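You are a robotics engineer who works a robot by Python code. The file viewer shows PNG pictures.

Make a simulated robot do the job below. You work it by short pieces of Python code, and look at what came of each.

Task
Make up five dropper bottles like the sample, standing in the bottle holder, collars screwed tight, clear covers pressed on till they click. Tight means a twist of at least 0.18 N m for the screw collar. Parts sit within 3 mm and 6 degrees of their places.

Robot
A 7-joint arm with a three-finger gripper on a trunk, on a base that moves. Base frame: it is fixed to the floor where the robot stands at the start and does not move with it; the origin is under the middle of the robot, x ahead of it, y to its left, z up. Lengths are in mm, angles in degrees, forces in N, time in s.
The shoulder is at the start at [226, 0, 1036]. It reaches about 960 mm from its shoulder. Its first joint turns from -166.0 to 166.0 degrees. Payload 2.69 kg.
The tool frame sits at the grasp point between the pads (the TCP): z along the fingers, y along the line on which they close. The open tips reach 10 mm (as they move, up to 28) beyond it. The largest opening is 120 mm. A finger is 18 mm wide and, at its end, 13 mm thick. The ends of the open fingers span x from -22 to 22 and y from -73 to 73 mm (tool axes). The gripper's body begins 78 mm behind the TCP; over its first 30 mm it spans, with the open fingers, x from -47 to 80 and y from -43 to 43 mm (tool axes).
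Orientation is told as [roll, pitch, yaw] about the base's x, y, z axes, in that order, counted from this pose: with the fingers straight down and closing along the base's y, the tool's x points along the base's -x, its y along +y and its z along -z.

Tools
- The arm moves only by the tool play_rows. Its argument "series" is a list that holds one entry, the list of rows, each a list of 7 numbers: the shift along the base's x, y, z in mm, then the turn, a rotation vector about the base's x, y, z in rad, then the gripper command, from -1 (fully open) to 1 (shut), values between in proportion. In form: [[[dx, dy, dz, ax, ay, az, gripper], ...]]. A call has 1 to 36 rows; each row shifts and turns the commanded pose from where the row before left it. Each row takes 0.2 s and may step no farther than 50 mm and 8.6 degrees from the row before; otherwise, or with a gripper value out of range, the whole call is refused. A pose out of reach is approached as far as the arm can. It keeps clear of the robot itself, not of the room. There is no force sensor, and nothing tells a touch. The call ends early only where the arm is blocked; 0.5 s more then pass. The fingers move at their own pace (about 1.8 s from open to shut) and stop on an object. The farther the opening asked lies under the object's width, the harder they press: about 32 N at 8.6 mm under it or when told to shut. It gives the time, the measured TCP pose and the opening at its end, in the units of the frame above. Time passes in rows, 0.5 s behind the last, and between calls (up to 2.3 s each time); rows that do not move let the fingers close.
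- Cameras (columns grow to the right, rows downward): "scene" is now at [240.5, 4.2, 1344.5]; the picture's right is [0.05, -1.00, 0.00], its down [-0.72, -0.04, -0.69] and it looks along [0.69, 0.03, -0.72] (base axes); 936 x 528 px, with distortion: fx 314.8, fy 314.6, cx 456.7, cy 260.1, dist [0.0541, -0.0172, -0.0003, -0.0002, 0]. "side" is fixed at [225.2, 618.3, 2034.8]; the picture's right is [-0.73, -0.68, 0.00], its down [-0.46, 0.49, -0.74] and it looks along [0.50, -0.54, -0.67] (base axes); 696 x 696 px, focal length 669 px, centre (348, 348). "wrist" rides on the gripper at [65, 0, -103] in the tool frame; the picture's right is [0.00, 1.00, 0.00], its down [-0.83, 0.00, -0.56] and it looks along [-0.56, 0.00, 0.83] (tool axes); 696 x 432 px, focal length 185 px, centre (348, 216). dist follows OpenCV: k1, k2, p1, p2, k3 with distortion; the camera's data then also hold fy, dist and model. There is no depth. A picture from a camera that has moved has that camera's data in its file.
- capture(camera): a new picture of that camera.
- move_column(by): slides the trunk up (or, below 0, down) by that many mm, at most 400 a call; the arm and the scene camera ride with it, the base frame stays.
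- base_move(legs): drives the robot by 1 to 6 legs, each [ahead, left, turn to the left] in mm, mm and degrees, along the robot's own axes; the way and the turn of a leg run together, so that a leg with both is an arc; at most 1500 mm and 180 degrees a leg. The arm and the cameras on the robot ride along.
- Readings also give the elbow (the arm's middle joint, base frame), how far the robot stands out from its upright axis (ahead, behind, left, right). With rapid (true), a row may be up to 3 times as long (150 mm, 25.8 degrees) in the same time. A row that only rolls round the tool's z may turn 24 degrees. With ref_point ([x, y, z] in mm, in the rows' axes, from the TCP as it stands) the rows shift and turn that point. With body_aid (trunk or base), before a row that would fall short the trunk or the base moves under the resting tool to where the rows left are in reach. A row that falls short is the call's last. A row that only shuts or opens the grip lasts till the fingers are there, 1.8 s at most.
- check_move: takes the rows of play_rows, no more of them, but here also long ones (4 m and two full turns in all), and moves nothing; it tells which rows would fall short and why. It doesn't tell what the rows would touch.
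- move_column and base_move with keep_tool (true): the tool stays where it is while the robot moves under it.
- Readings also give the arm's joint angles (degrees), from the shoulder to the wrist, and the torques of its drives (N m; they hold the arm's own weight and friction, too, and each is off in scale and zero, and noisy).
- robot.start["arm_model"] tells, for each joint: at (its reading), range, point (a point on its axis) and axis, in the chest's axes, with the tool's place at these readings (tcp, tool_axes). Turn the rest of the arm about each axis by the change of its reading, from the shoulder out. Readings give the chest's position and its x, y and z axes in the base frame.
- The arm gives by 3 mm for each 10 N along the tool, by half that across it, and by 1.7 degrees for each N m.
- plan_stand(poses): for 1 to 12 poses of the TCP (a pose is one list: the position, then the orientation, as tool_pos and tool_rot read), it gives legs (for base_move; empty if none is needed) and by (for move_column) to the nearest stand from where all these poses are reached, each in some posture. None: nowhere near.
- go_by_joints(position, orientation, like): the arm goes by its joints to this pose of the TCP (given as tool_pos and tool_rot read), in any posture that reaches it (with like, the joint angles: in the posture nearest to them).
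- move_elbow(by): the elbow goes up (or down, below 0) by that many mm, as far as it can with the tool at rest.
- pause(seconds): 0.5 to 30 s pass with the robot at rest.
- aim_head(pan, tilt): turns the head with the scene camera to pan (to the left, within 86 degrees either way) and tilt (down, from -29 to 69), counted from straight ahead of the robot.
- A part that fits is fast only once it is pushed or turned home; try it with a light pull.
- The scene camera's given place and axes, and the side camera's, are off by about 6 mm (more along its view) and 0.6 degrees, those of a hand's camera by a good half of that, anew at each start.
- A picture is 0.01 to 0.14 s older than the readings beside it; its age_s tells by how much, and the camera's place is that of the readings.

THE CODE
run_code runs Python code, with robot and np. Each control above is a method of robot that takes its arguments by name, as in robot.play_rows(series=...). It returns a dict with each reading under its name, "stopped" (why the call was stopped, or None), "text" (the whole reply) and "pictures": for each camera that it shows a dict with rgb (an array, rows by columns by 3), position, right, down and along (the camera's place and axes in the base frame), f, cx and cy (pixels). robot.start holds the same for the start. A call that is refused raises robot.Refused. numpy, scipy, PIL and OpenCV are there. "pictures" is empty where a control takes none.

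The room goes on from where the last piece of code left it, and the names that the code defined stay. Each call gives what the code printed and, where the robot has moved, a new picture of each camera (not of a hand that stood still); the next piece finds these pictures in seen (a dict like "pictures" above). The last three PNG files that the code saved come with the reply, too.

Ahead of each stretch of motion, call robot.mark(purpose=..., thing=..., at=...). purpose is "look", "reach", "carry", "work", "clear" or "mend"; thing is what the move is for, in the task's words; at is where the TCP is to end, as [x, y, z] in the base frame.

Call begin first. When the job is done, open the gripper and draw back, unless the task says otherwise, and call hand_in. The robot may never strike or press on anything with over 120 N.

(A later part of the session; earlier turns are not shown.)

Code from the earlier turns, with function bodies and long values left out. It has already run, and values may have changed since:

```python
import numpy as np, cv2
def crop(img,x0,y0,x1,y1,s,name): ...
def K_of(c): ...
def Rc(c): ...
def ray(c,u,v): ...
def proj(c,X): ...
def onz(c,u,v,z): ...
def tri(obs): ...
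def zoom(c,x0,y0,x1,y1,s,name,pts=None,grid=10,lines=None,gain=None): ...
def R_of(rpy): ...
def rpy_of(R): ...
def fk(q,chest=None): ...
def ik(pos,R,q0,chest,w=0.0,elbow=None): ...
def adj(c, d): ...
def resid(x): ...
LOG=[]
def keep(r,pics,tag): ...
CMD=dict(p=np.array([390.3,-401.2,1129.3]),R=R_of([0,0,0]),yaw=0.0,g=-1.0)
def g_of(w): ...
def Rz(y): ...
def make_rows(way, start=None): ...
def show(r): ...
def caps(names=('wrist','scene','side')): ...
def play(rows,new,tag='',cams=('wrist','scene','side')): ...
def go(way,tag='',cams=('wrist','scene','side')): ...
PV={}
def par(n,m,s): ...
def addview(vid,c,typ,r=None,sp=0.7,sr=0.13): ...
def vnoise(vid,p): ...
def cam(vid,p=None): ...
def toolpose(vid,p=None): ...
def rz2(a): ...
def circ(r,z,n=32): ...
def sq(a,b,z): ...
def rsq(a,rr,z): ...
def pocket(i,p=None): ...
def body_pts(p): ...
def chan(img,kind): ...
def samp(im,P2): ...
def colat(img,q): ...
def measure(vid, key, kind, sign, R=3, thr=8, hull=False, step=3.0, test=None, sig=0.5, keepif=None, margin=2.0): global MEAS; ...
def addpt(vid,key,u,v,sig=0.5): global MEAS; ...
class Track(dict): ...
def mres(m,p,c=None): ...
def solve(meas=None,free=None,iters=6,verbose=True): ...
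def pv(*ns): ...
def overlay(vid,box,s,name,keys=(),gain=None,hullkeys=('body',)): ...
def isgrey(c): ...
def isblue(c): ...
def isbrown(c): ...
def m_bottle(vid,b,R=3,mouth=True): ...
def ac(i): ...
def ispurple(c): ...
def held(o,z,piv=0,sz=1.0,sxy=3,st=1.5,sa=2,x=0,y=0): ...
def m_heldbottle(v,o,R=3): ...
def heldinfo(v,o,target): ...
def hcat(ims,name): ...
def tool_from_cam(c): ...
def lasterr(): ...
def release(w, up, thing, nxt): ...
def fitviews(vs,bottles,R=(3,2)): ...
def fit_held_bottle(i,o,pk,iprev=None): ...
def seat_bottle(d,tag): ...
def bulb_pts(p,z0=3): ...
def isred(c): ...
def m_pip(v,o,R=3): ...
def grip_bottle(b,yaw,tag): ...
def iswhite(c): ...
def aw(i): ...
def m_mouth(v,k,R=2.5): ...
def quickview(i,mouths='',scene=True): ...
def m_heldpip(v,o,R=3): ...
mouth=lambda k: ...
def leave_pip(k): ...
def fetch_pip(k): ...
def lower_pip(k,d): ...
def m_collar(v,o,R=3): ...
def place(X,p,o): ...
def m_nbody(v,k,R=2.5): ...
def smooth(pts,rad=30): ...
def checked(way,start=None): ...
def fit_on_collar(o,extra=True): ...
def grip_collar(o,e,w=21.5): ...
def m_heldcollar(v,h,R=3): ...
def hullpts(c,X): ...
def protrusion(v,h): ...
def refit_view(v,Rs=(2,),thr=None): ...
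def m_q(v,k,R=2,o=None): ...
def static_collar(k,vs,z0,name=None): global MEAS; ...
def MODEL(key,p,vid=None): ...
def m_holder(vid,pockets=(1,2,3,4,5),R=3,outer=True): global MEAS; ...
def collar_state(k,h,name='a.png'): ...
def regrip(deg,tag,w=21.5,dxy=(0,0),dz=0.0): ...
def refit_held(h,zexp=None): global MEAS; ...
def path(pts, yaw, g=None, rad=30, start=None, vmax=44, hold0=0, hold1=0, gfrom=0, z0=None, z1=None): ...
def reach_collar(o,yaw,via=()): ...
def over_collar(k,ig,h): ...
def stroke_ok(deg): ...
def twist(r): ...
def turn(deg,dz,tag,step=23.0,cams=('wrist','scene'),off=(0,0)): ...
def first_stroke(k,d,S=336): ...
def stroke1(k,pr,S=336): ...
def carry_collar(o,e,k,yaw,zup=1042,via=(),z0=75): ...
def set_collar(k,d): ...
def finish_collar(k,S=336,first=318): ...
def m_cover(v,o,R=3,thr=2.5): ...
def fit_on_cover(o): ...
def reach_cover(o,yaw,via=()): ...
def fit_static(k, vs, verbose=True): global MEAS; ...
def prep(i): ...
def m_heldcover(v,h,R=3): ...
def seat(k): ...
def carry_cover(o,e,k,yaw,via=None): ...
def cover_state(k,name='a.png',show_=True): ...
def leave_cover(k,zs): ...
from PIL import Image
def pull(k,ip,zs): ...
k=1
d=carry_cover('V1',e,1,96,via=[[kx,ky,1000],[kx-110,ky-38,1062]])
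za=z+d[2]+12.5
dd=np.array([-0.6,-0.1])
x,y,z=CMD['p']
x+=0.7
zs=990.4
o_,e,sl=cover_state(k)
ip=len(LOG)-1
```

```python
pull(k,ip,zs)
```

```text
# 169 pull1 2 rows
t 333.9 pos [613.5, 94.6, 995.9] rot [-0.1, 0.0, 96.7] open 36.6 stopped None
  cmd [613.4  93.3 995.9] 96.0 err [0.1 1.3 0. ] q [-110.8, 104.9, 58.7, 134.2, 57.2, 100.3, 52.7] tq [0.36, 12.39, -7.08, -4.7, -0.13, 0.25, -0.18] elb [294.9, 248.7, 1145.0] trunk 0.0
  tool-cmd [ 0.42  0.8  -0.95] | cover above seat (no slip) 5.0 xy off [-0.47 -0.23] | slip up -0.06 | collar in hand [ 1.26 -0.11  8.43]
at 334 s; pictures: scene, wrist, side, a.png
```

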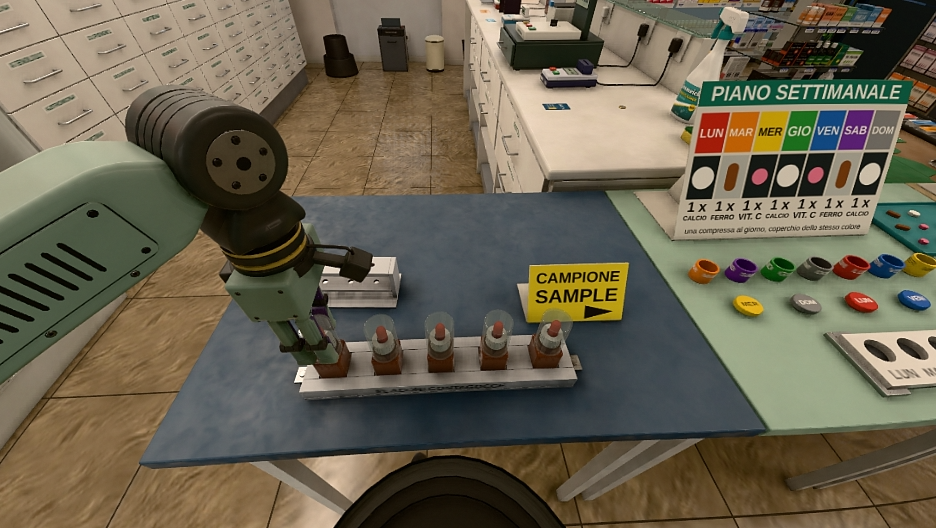

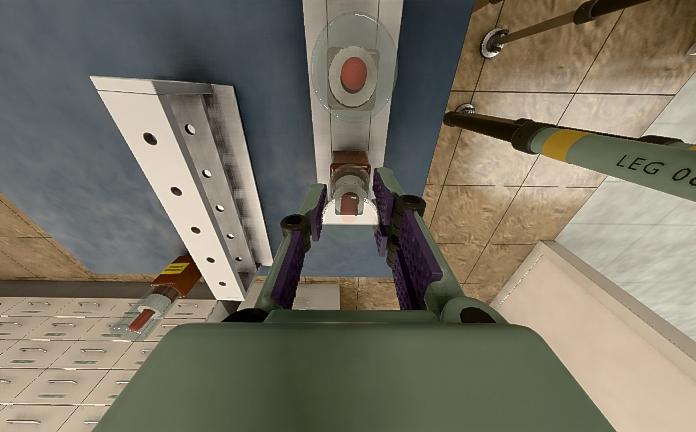

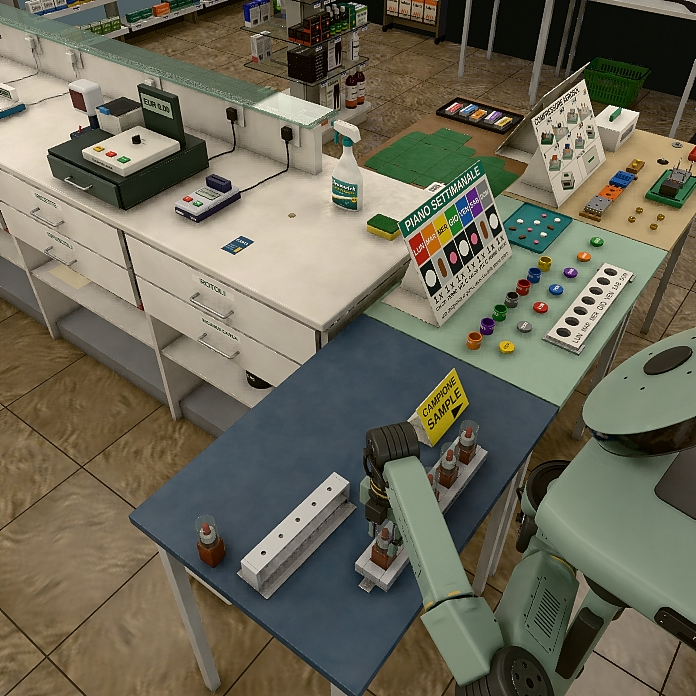

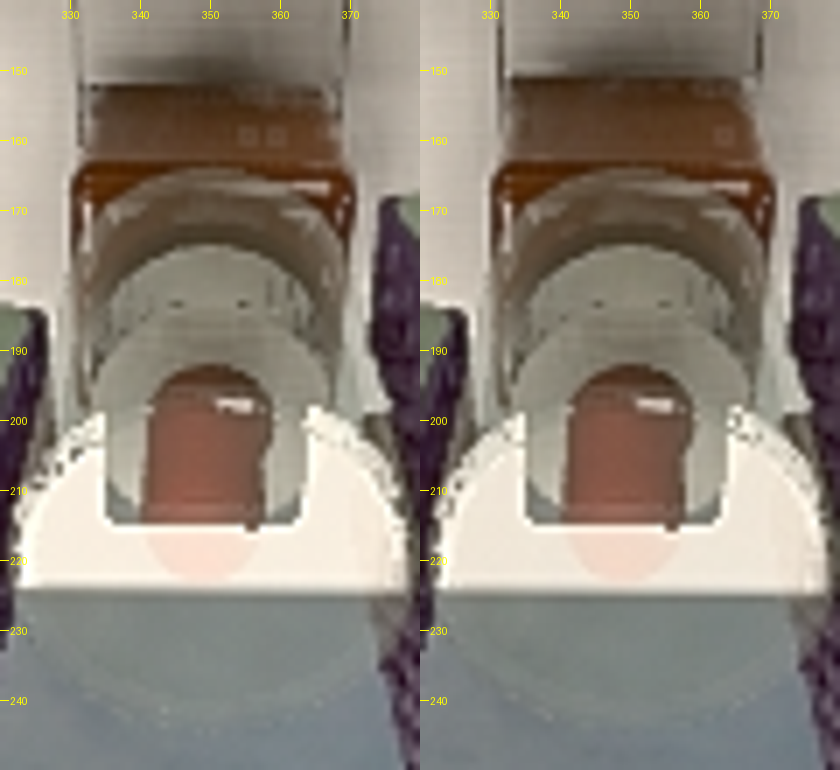

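```python
x,y,z=CMD['p']; zs=989.8
way=[([x,y,zs],None,None,1),([x,y,zs],None,None,1),([x,y,zs],None,g_of(54),1),([x,y,zs+20],None,None,1),([x,y,1040],None,None,1),([x,y+8,1075],None,-1,1),([x,y+25,1105],None,None,1),([x,y+45,1125],None,None,1)]
robot.mark(purpose="clear",thing="clear cover",at=[x,y+45,1125])
assert checked(way)
go(way,'end'); i=len(LOG)-1
zoom(LOG[i]['pics']['scene'],285,290,600,410,5,'a.png',gain=0.8)
zoom(LOG[i]['pics']['side'],340,400,510,600,6,'b.png',gain=0.8)
```

```text
8 rows: every row is in reach
# 170 end 8 rows
t 336.4 pos [615.2, 138.8, 1126.1] rot [-0.1, 0.2, 96.7] open 120.2 stopped None
  cmd [ 613.4  138.3 1125. ] 96.0 err [1.8 0.5 1.1] q [-108.2, 110.9, 48.3, 113.4, 50.2, 115.2, 60.8] tq [-1.05, 13.16, -6.92, -5.08, -0.03, 0.27, -0.16] elb [313.1, 234.7, 1188.7] trunk 0.0
at 336 s; pictures: scene, wrist, side, a.png, b.png
```

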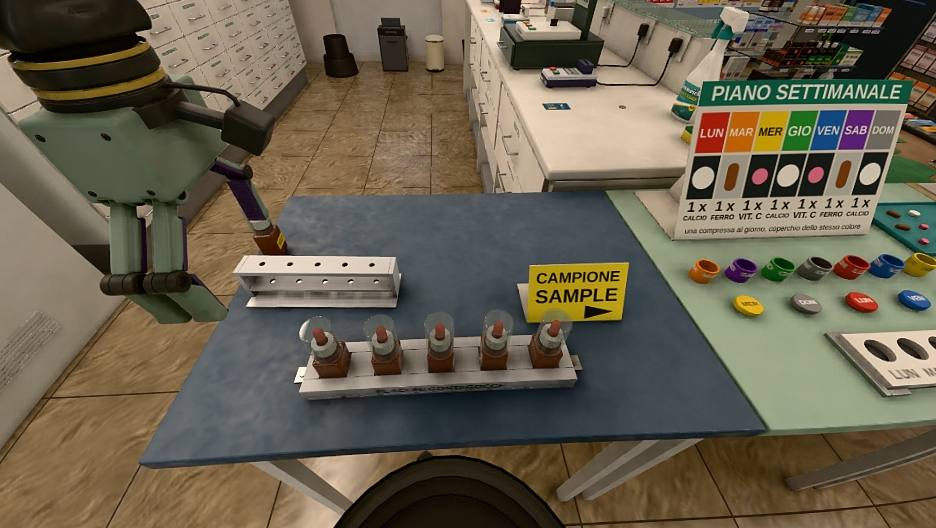

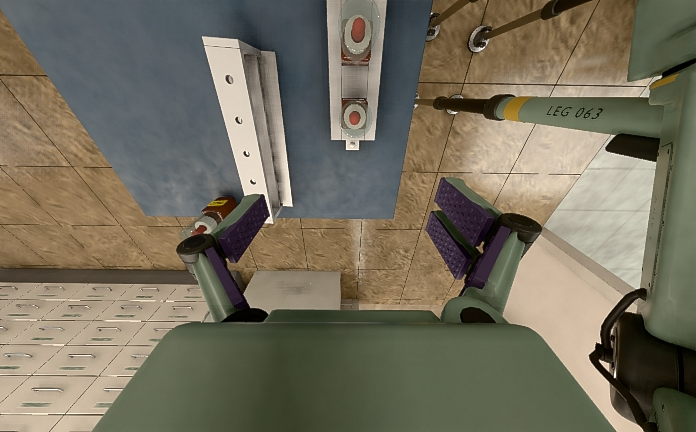

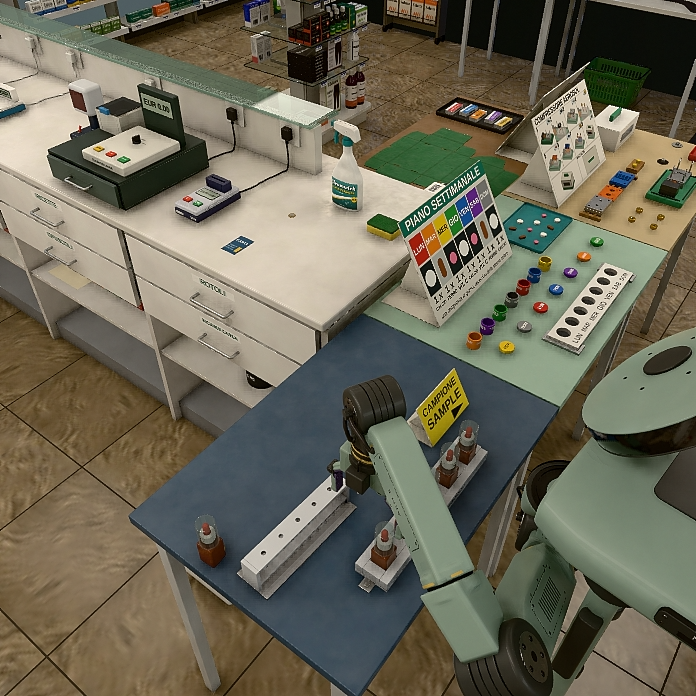

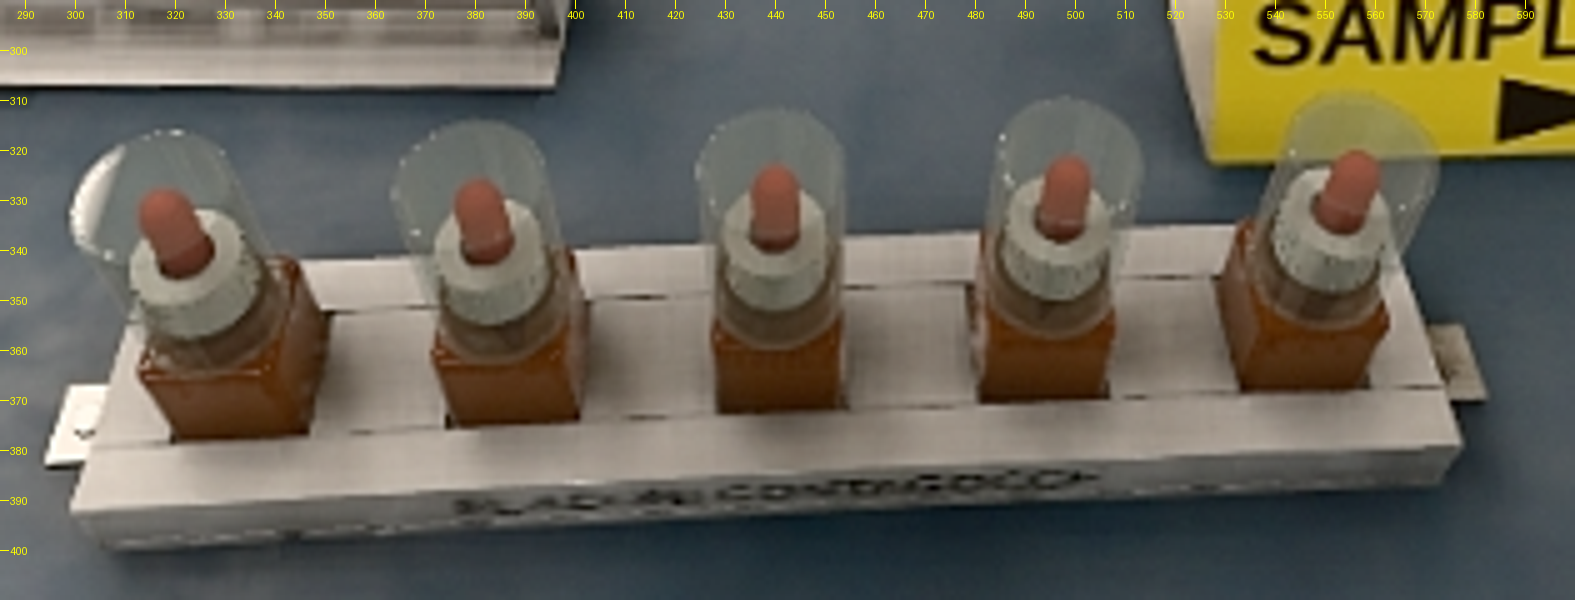

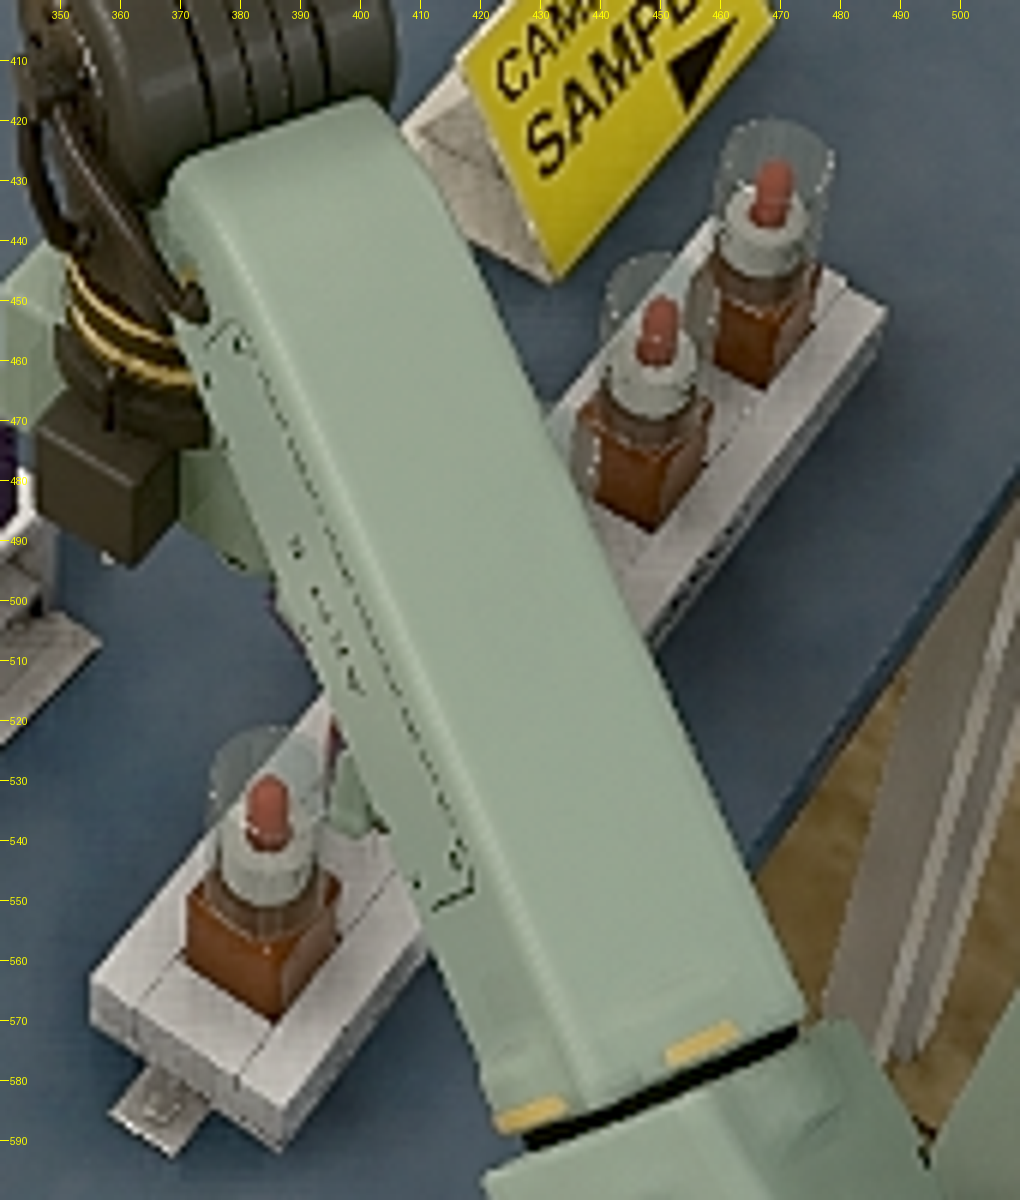

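```python
vs=prep(i); c=cam(vs[1]); L=[]
print([k_ for k_ in PV if k_.startswith('V5')])
th=np.linspace(0,2*np.pi,60)
for k in range(1,6):
    s=seat(k)
    P=np.vstack([np.c_[s[0]+18.7*np.cos(th),s[1]+18.7*np.sin(th),np.full(60,s[2]+h)] for h in (0,57)])
    L.append(hullpts(c,P)); L.append(hullpts(c,MODEL(('kbody',f'T{k}'),PV,vs[1])))
zoom(c,285,295,600,390,5,'a.png',lines=L,gain=0.8)
a=robot.start['pictures']['side']['rgb']; b=LOG[i]['pics']['side']['rgb']
hcat([Image.fromarray(a),Image.fromarray(b)],'b.png')
```

```text
['V5x', 'V5y']
at 336 s; pictures: a.png, b.png
```

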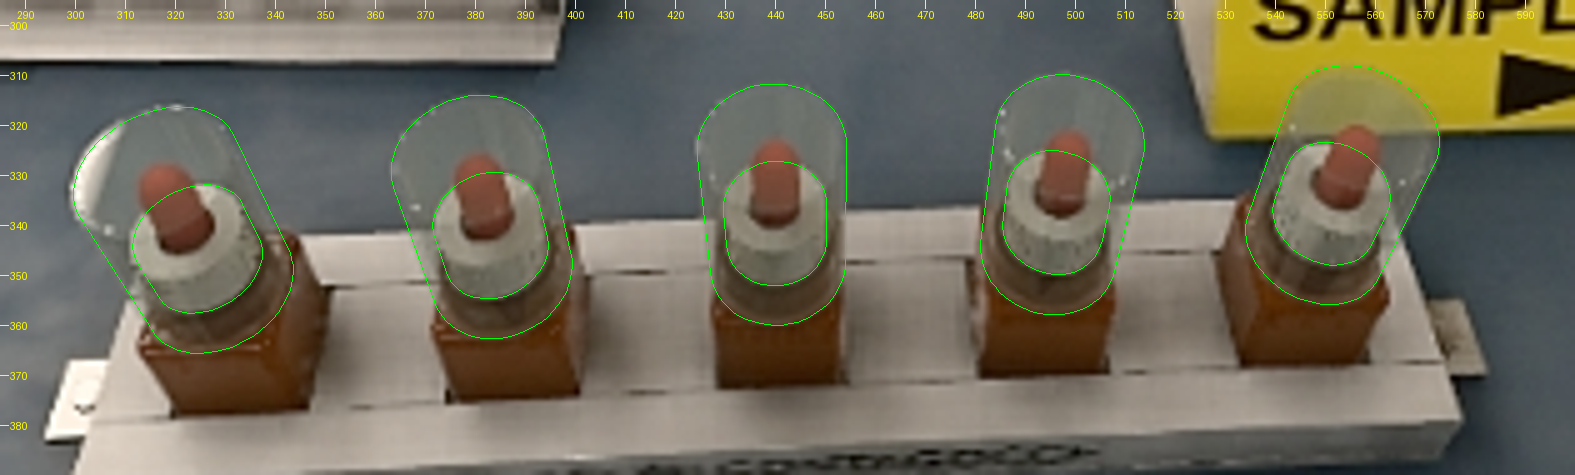

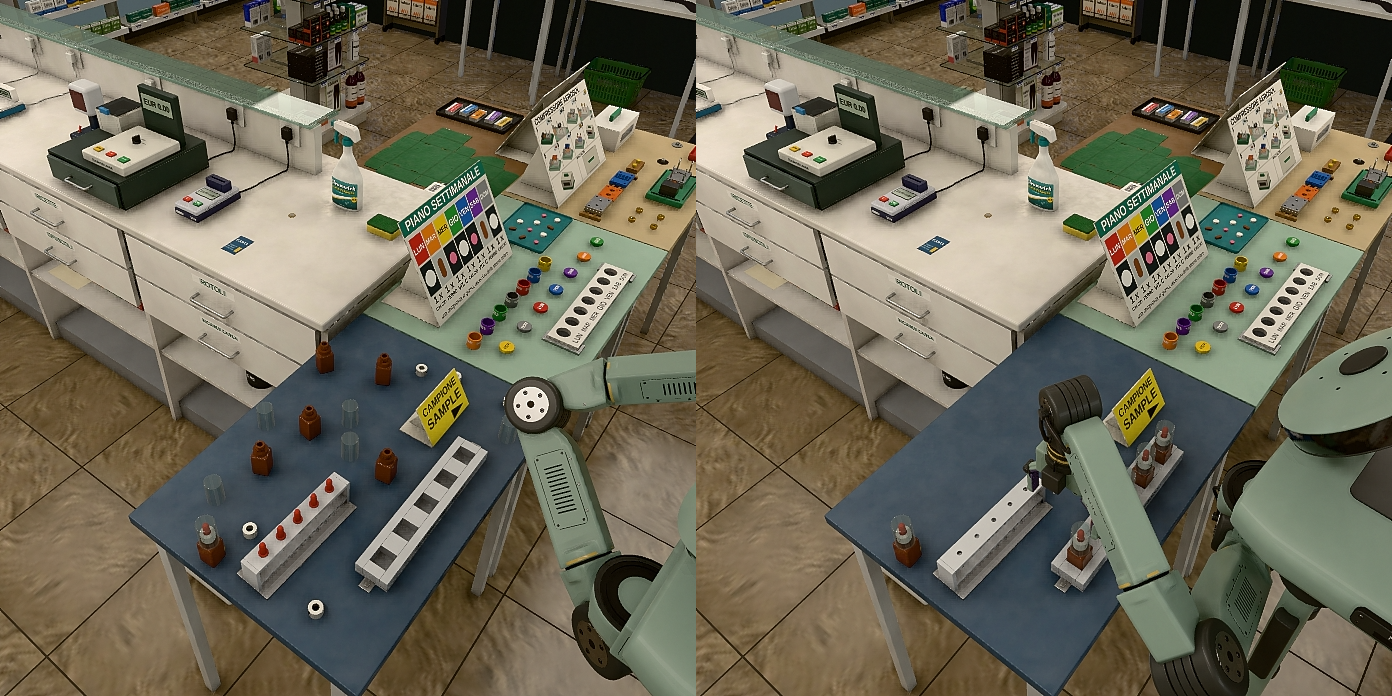

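Request:
hand_in()

```text
Handed in.
```

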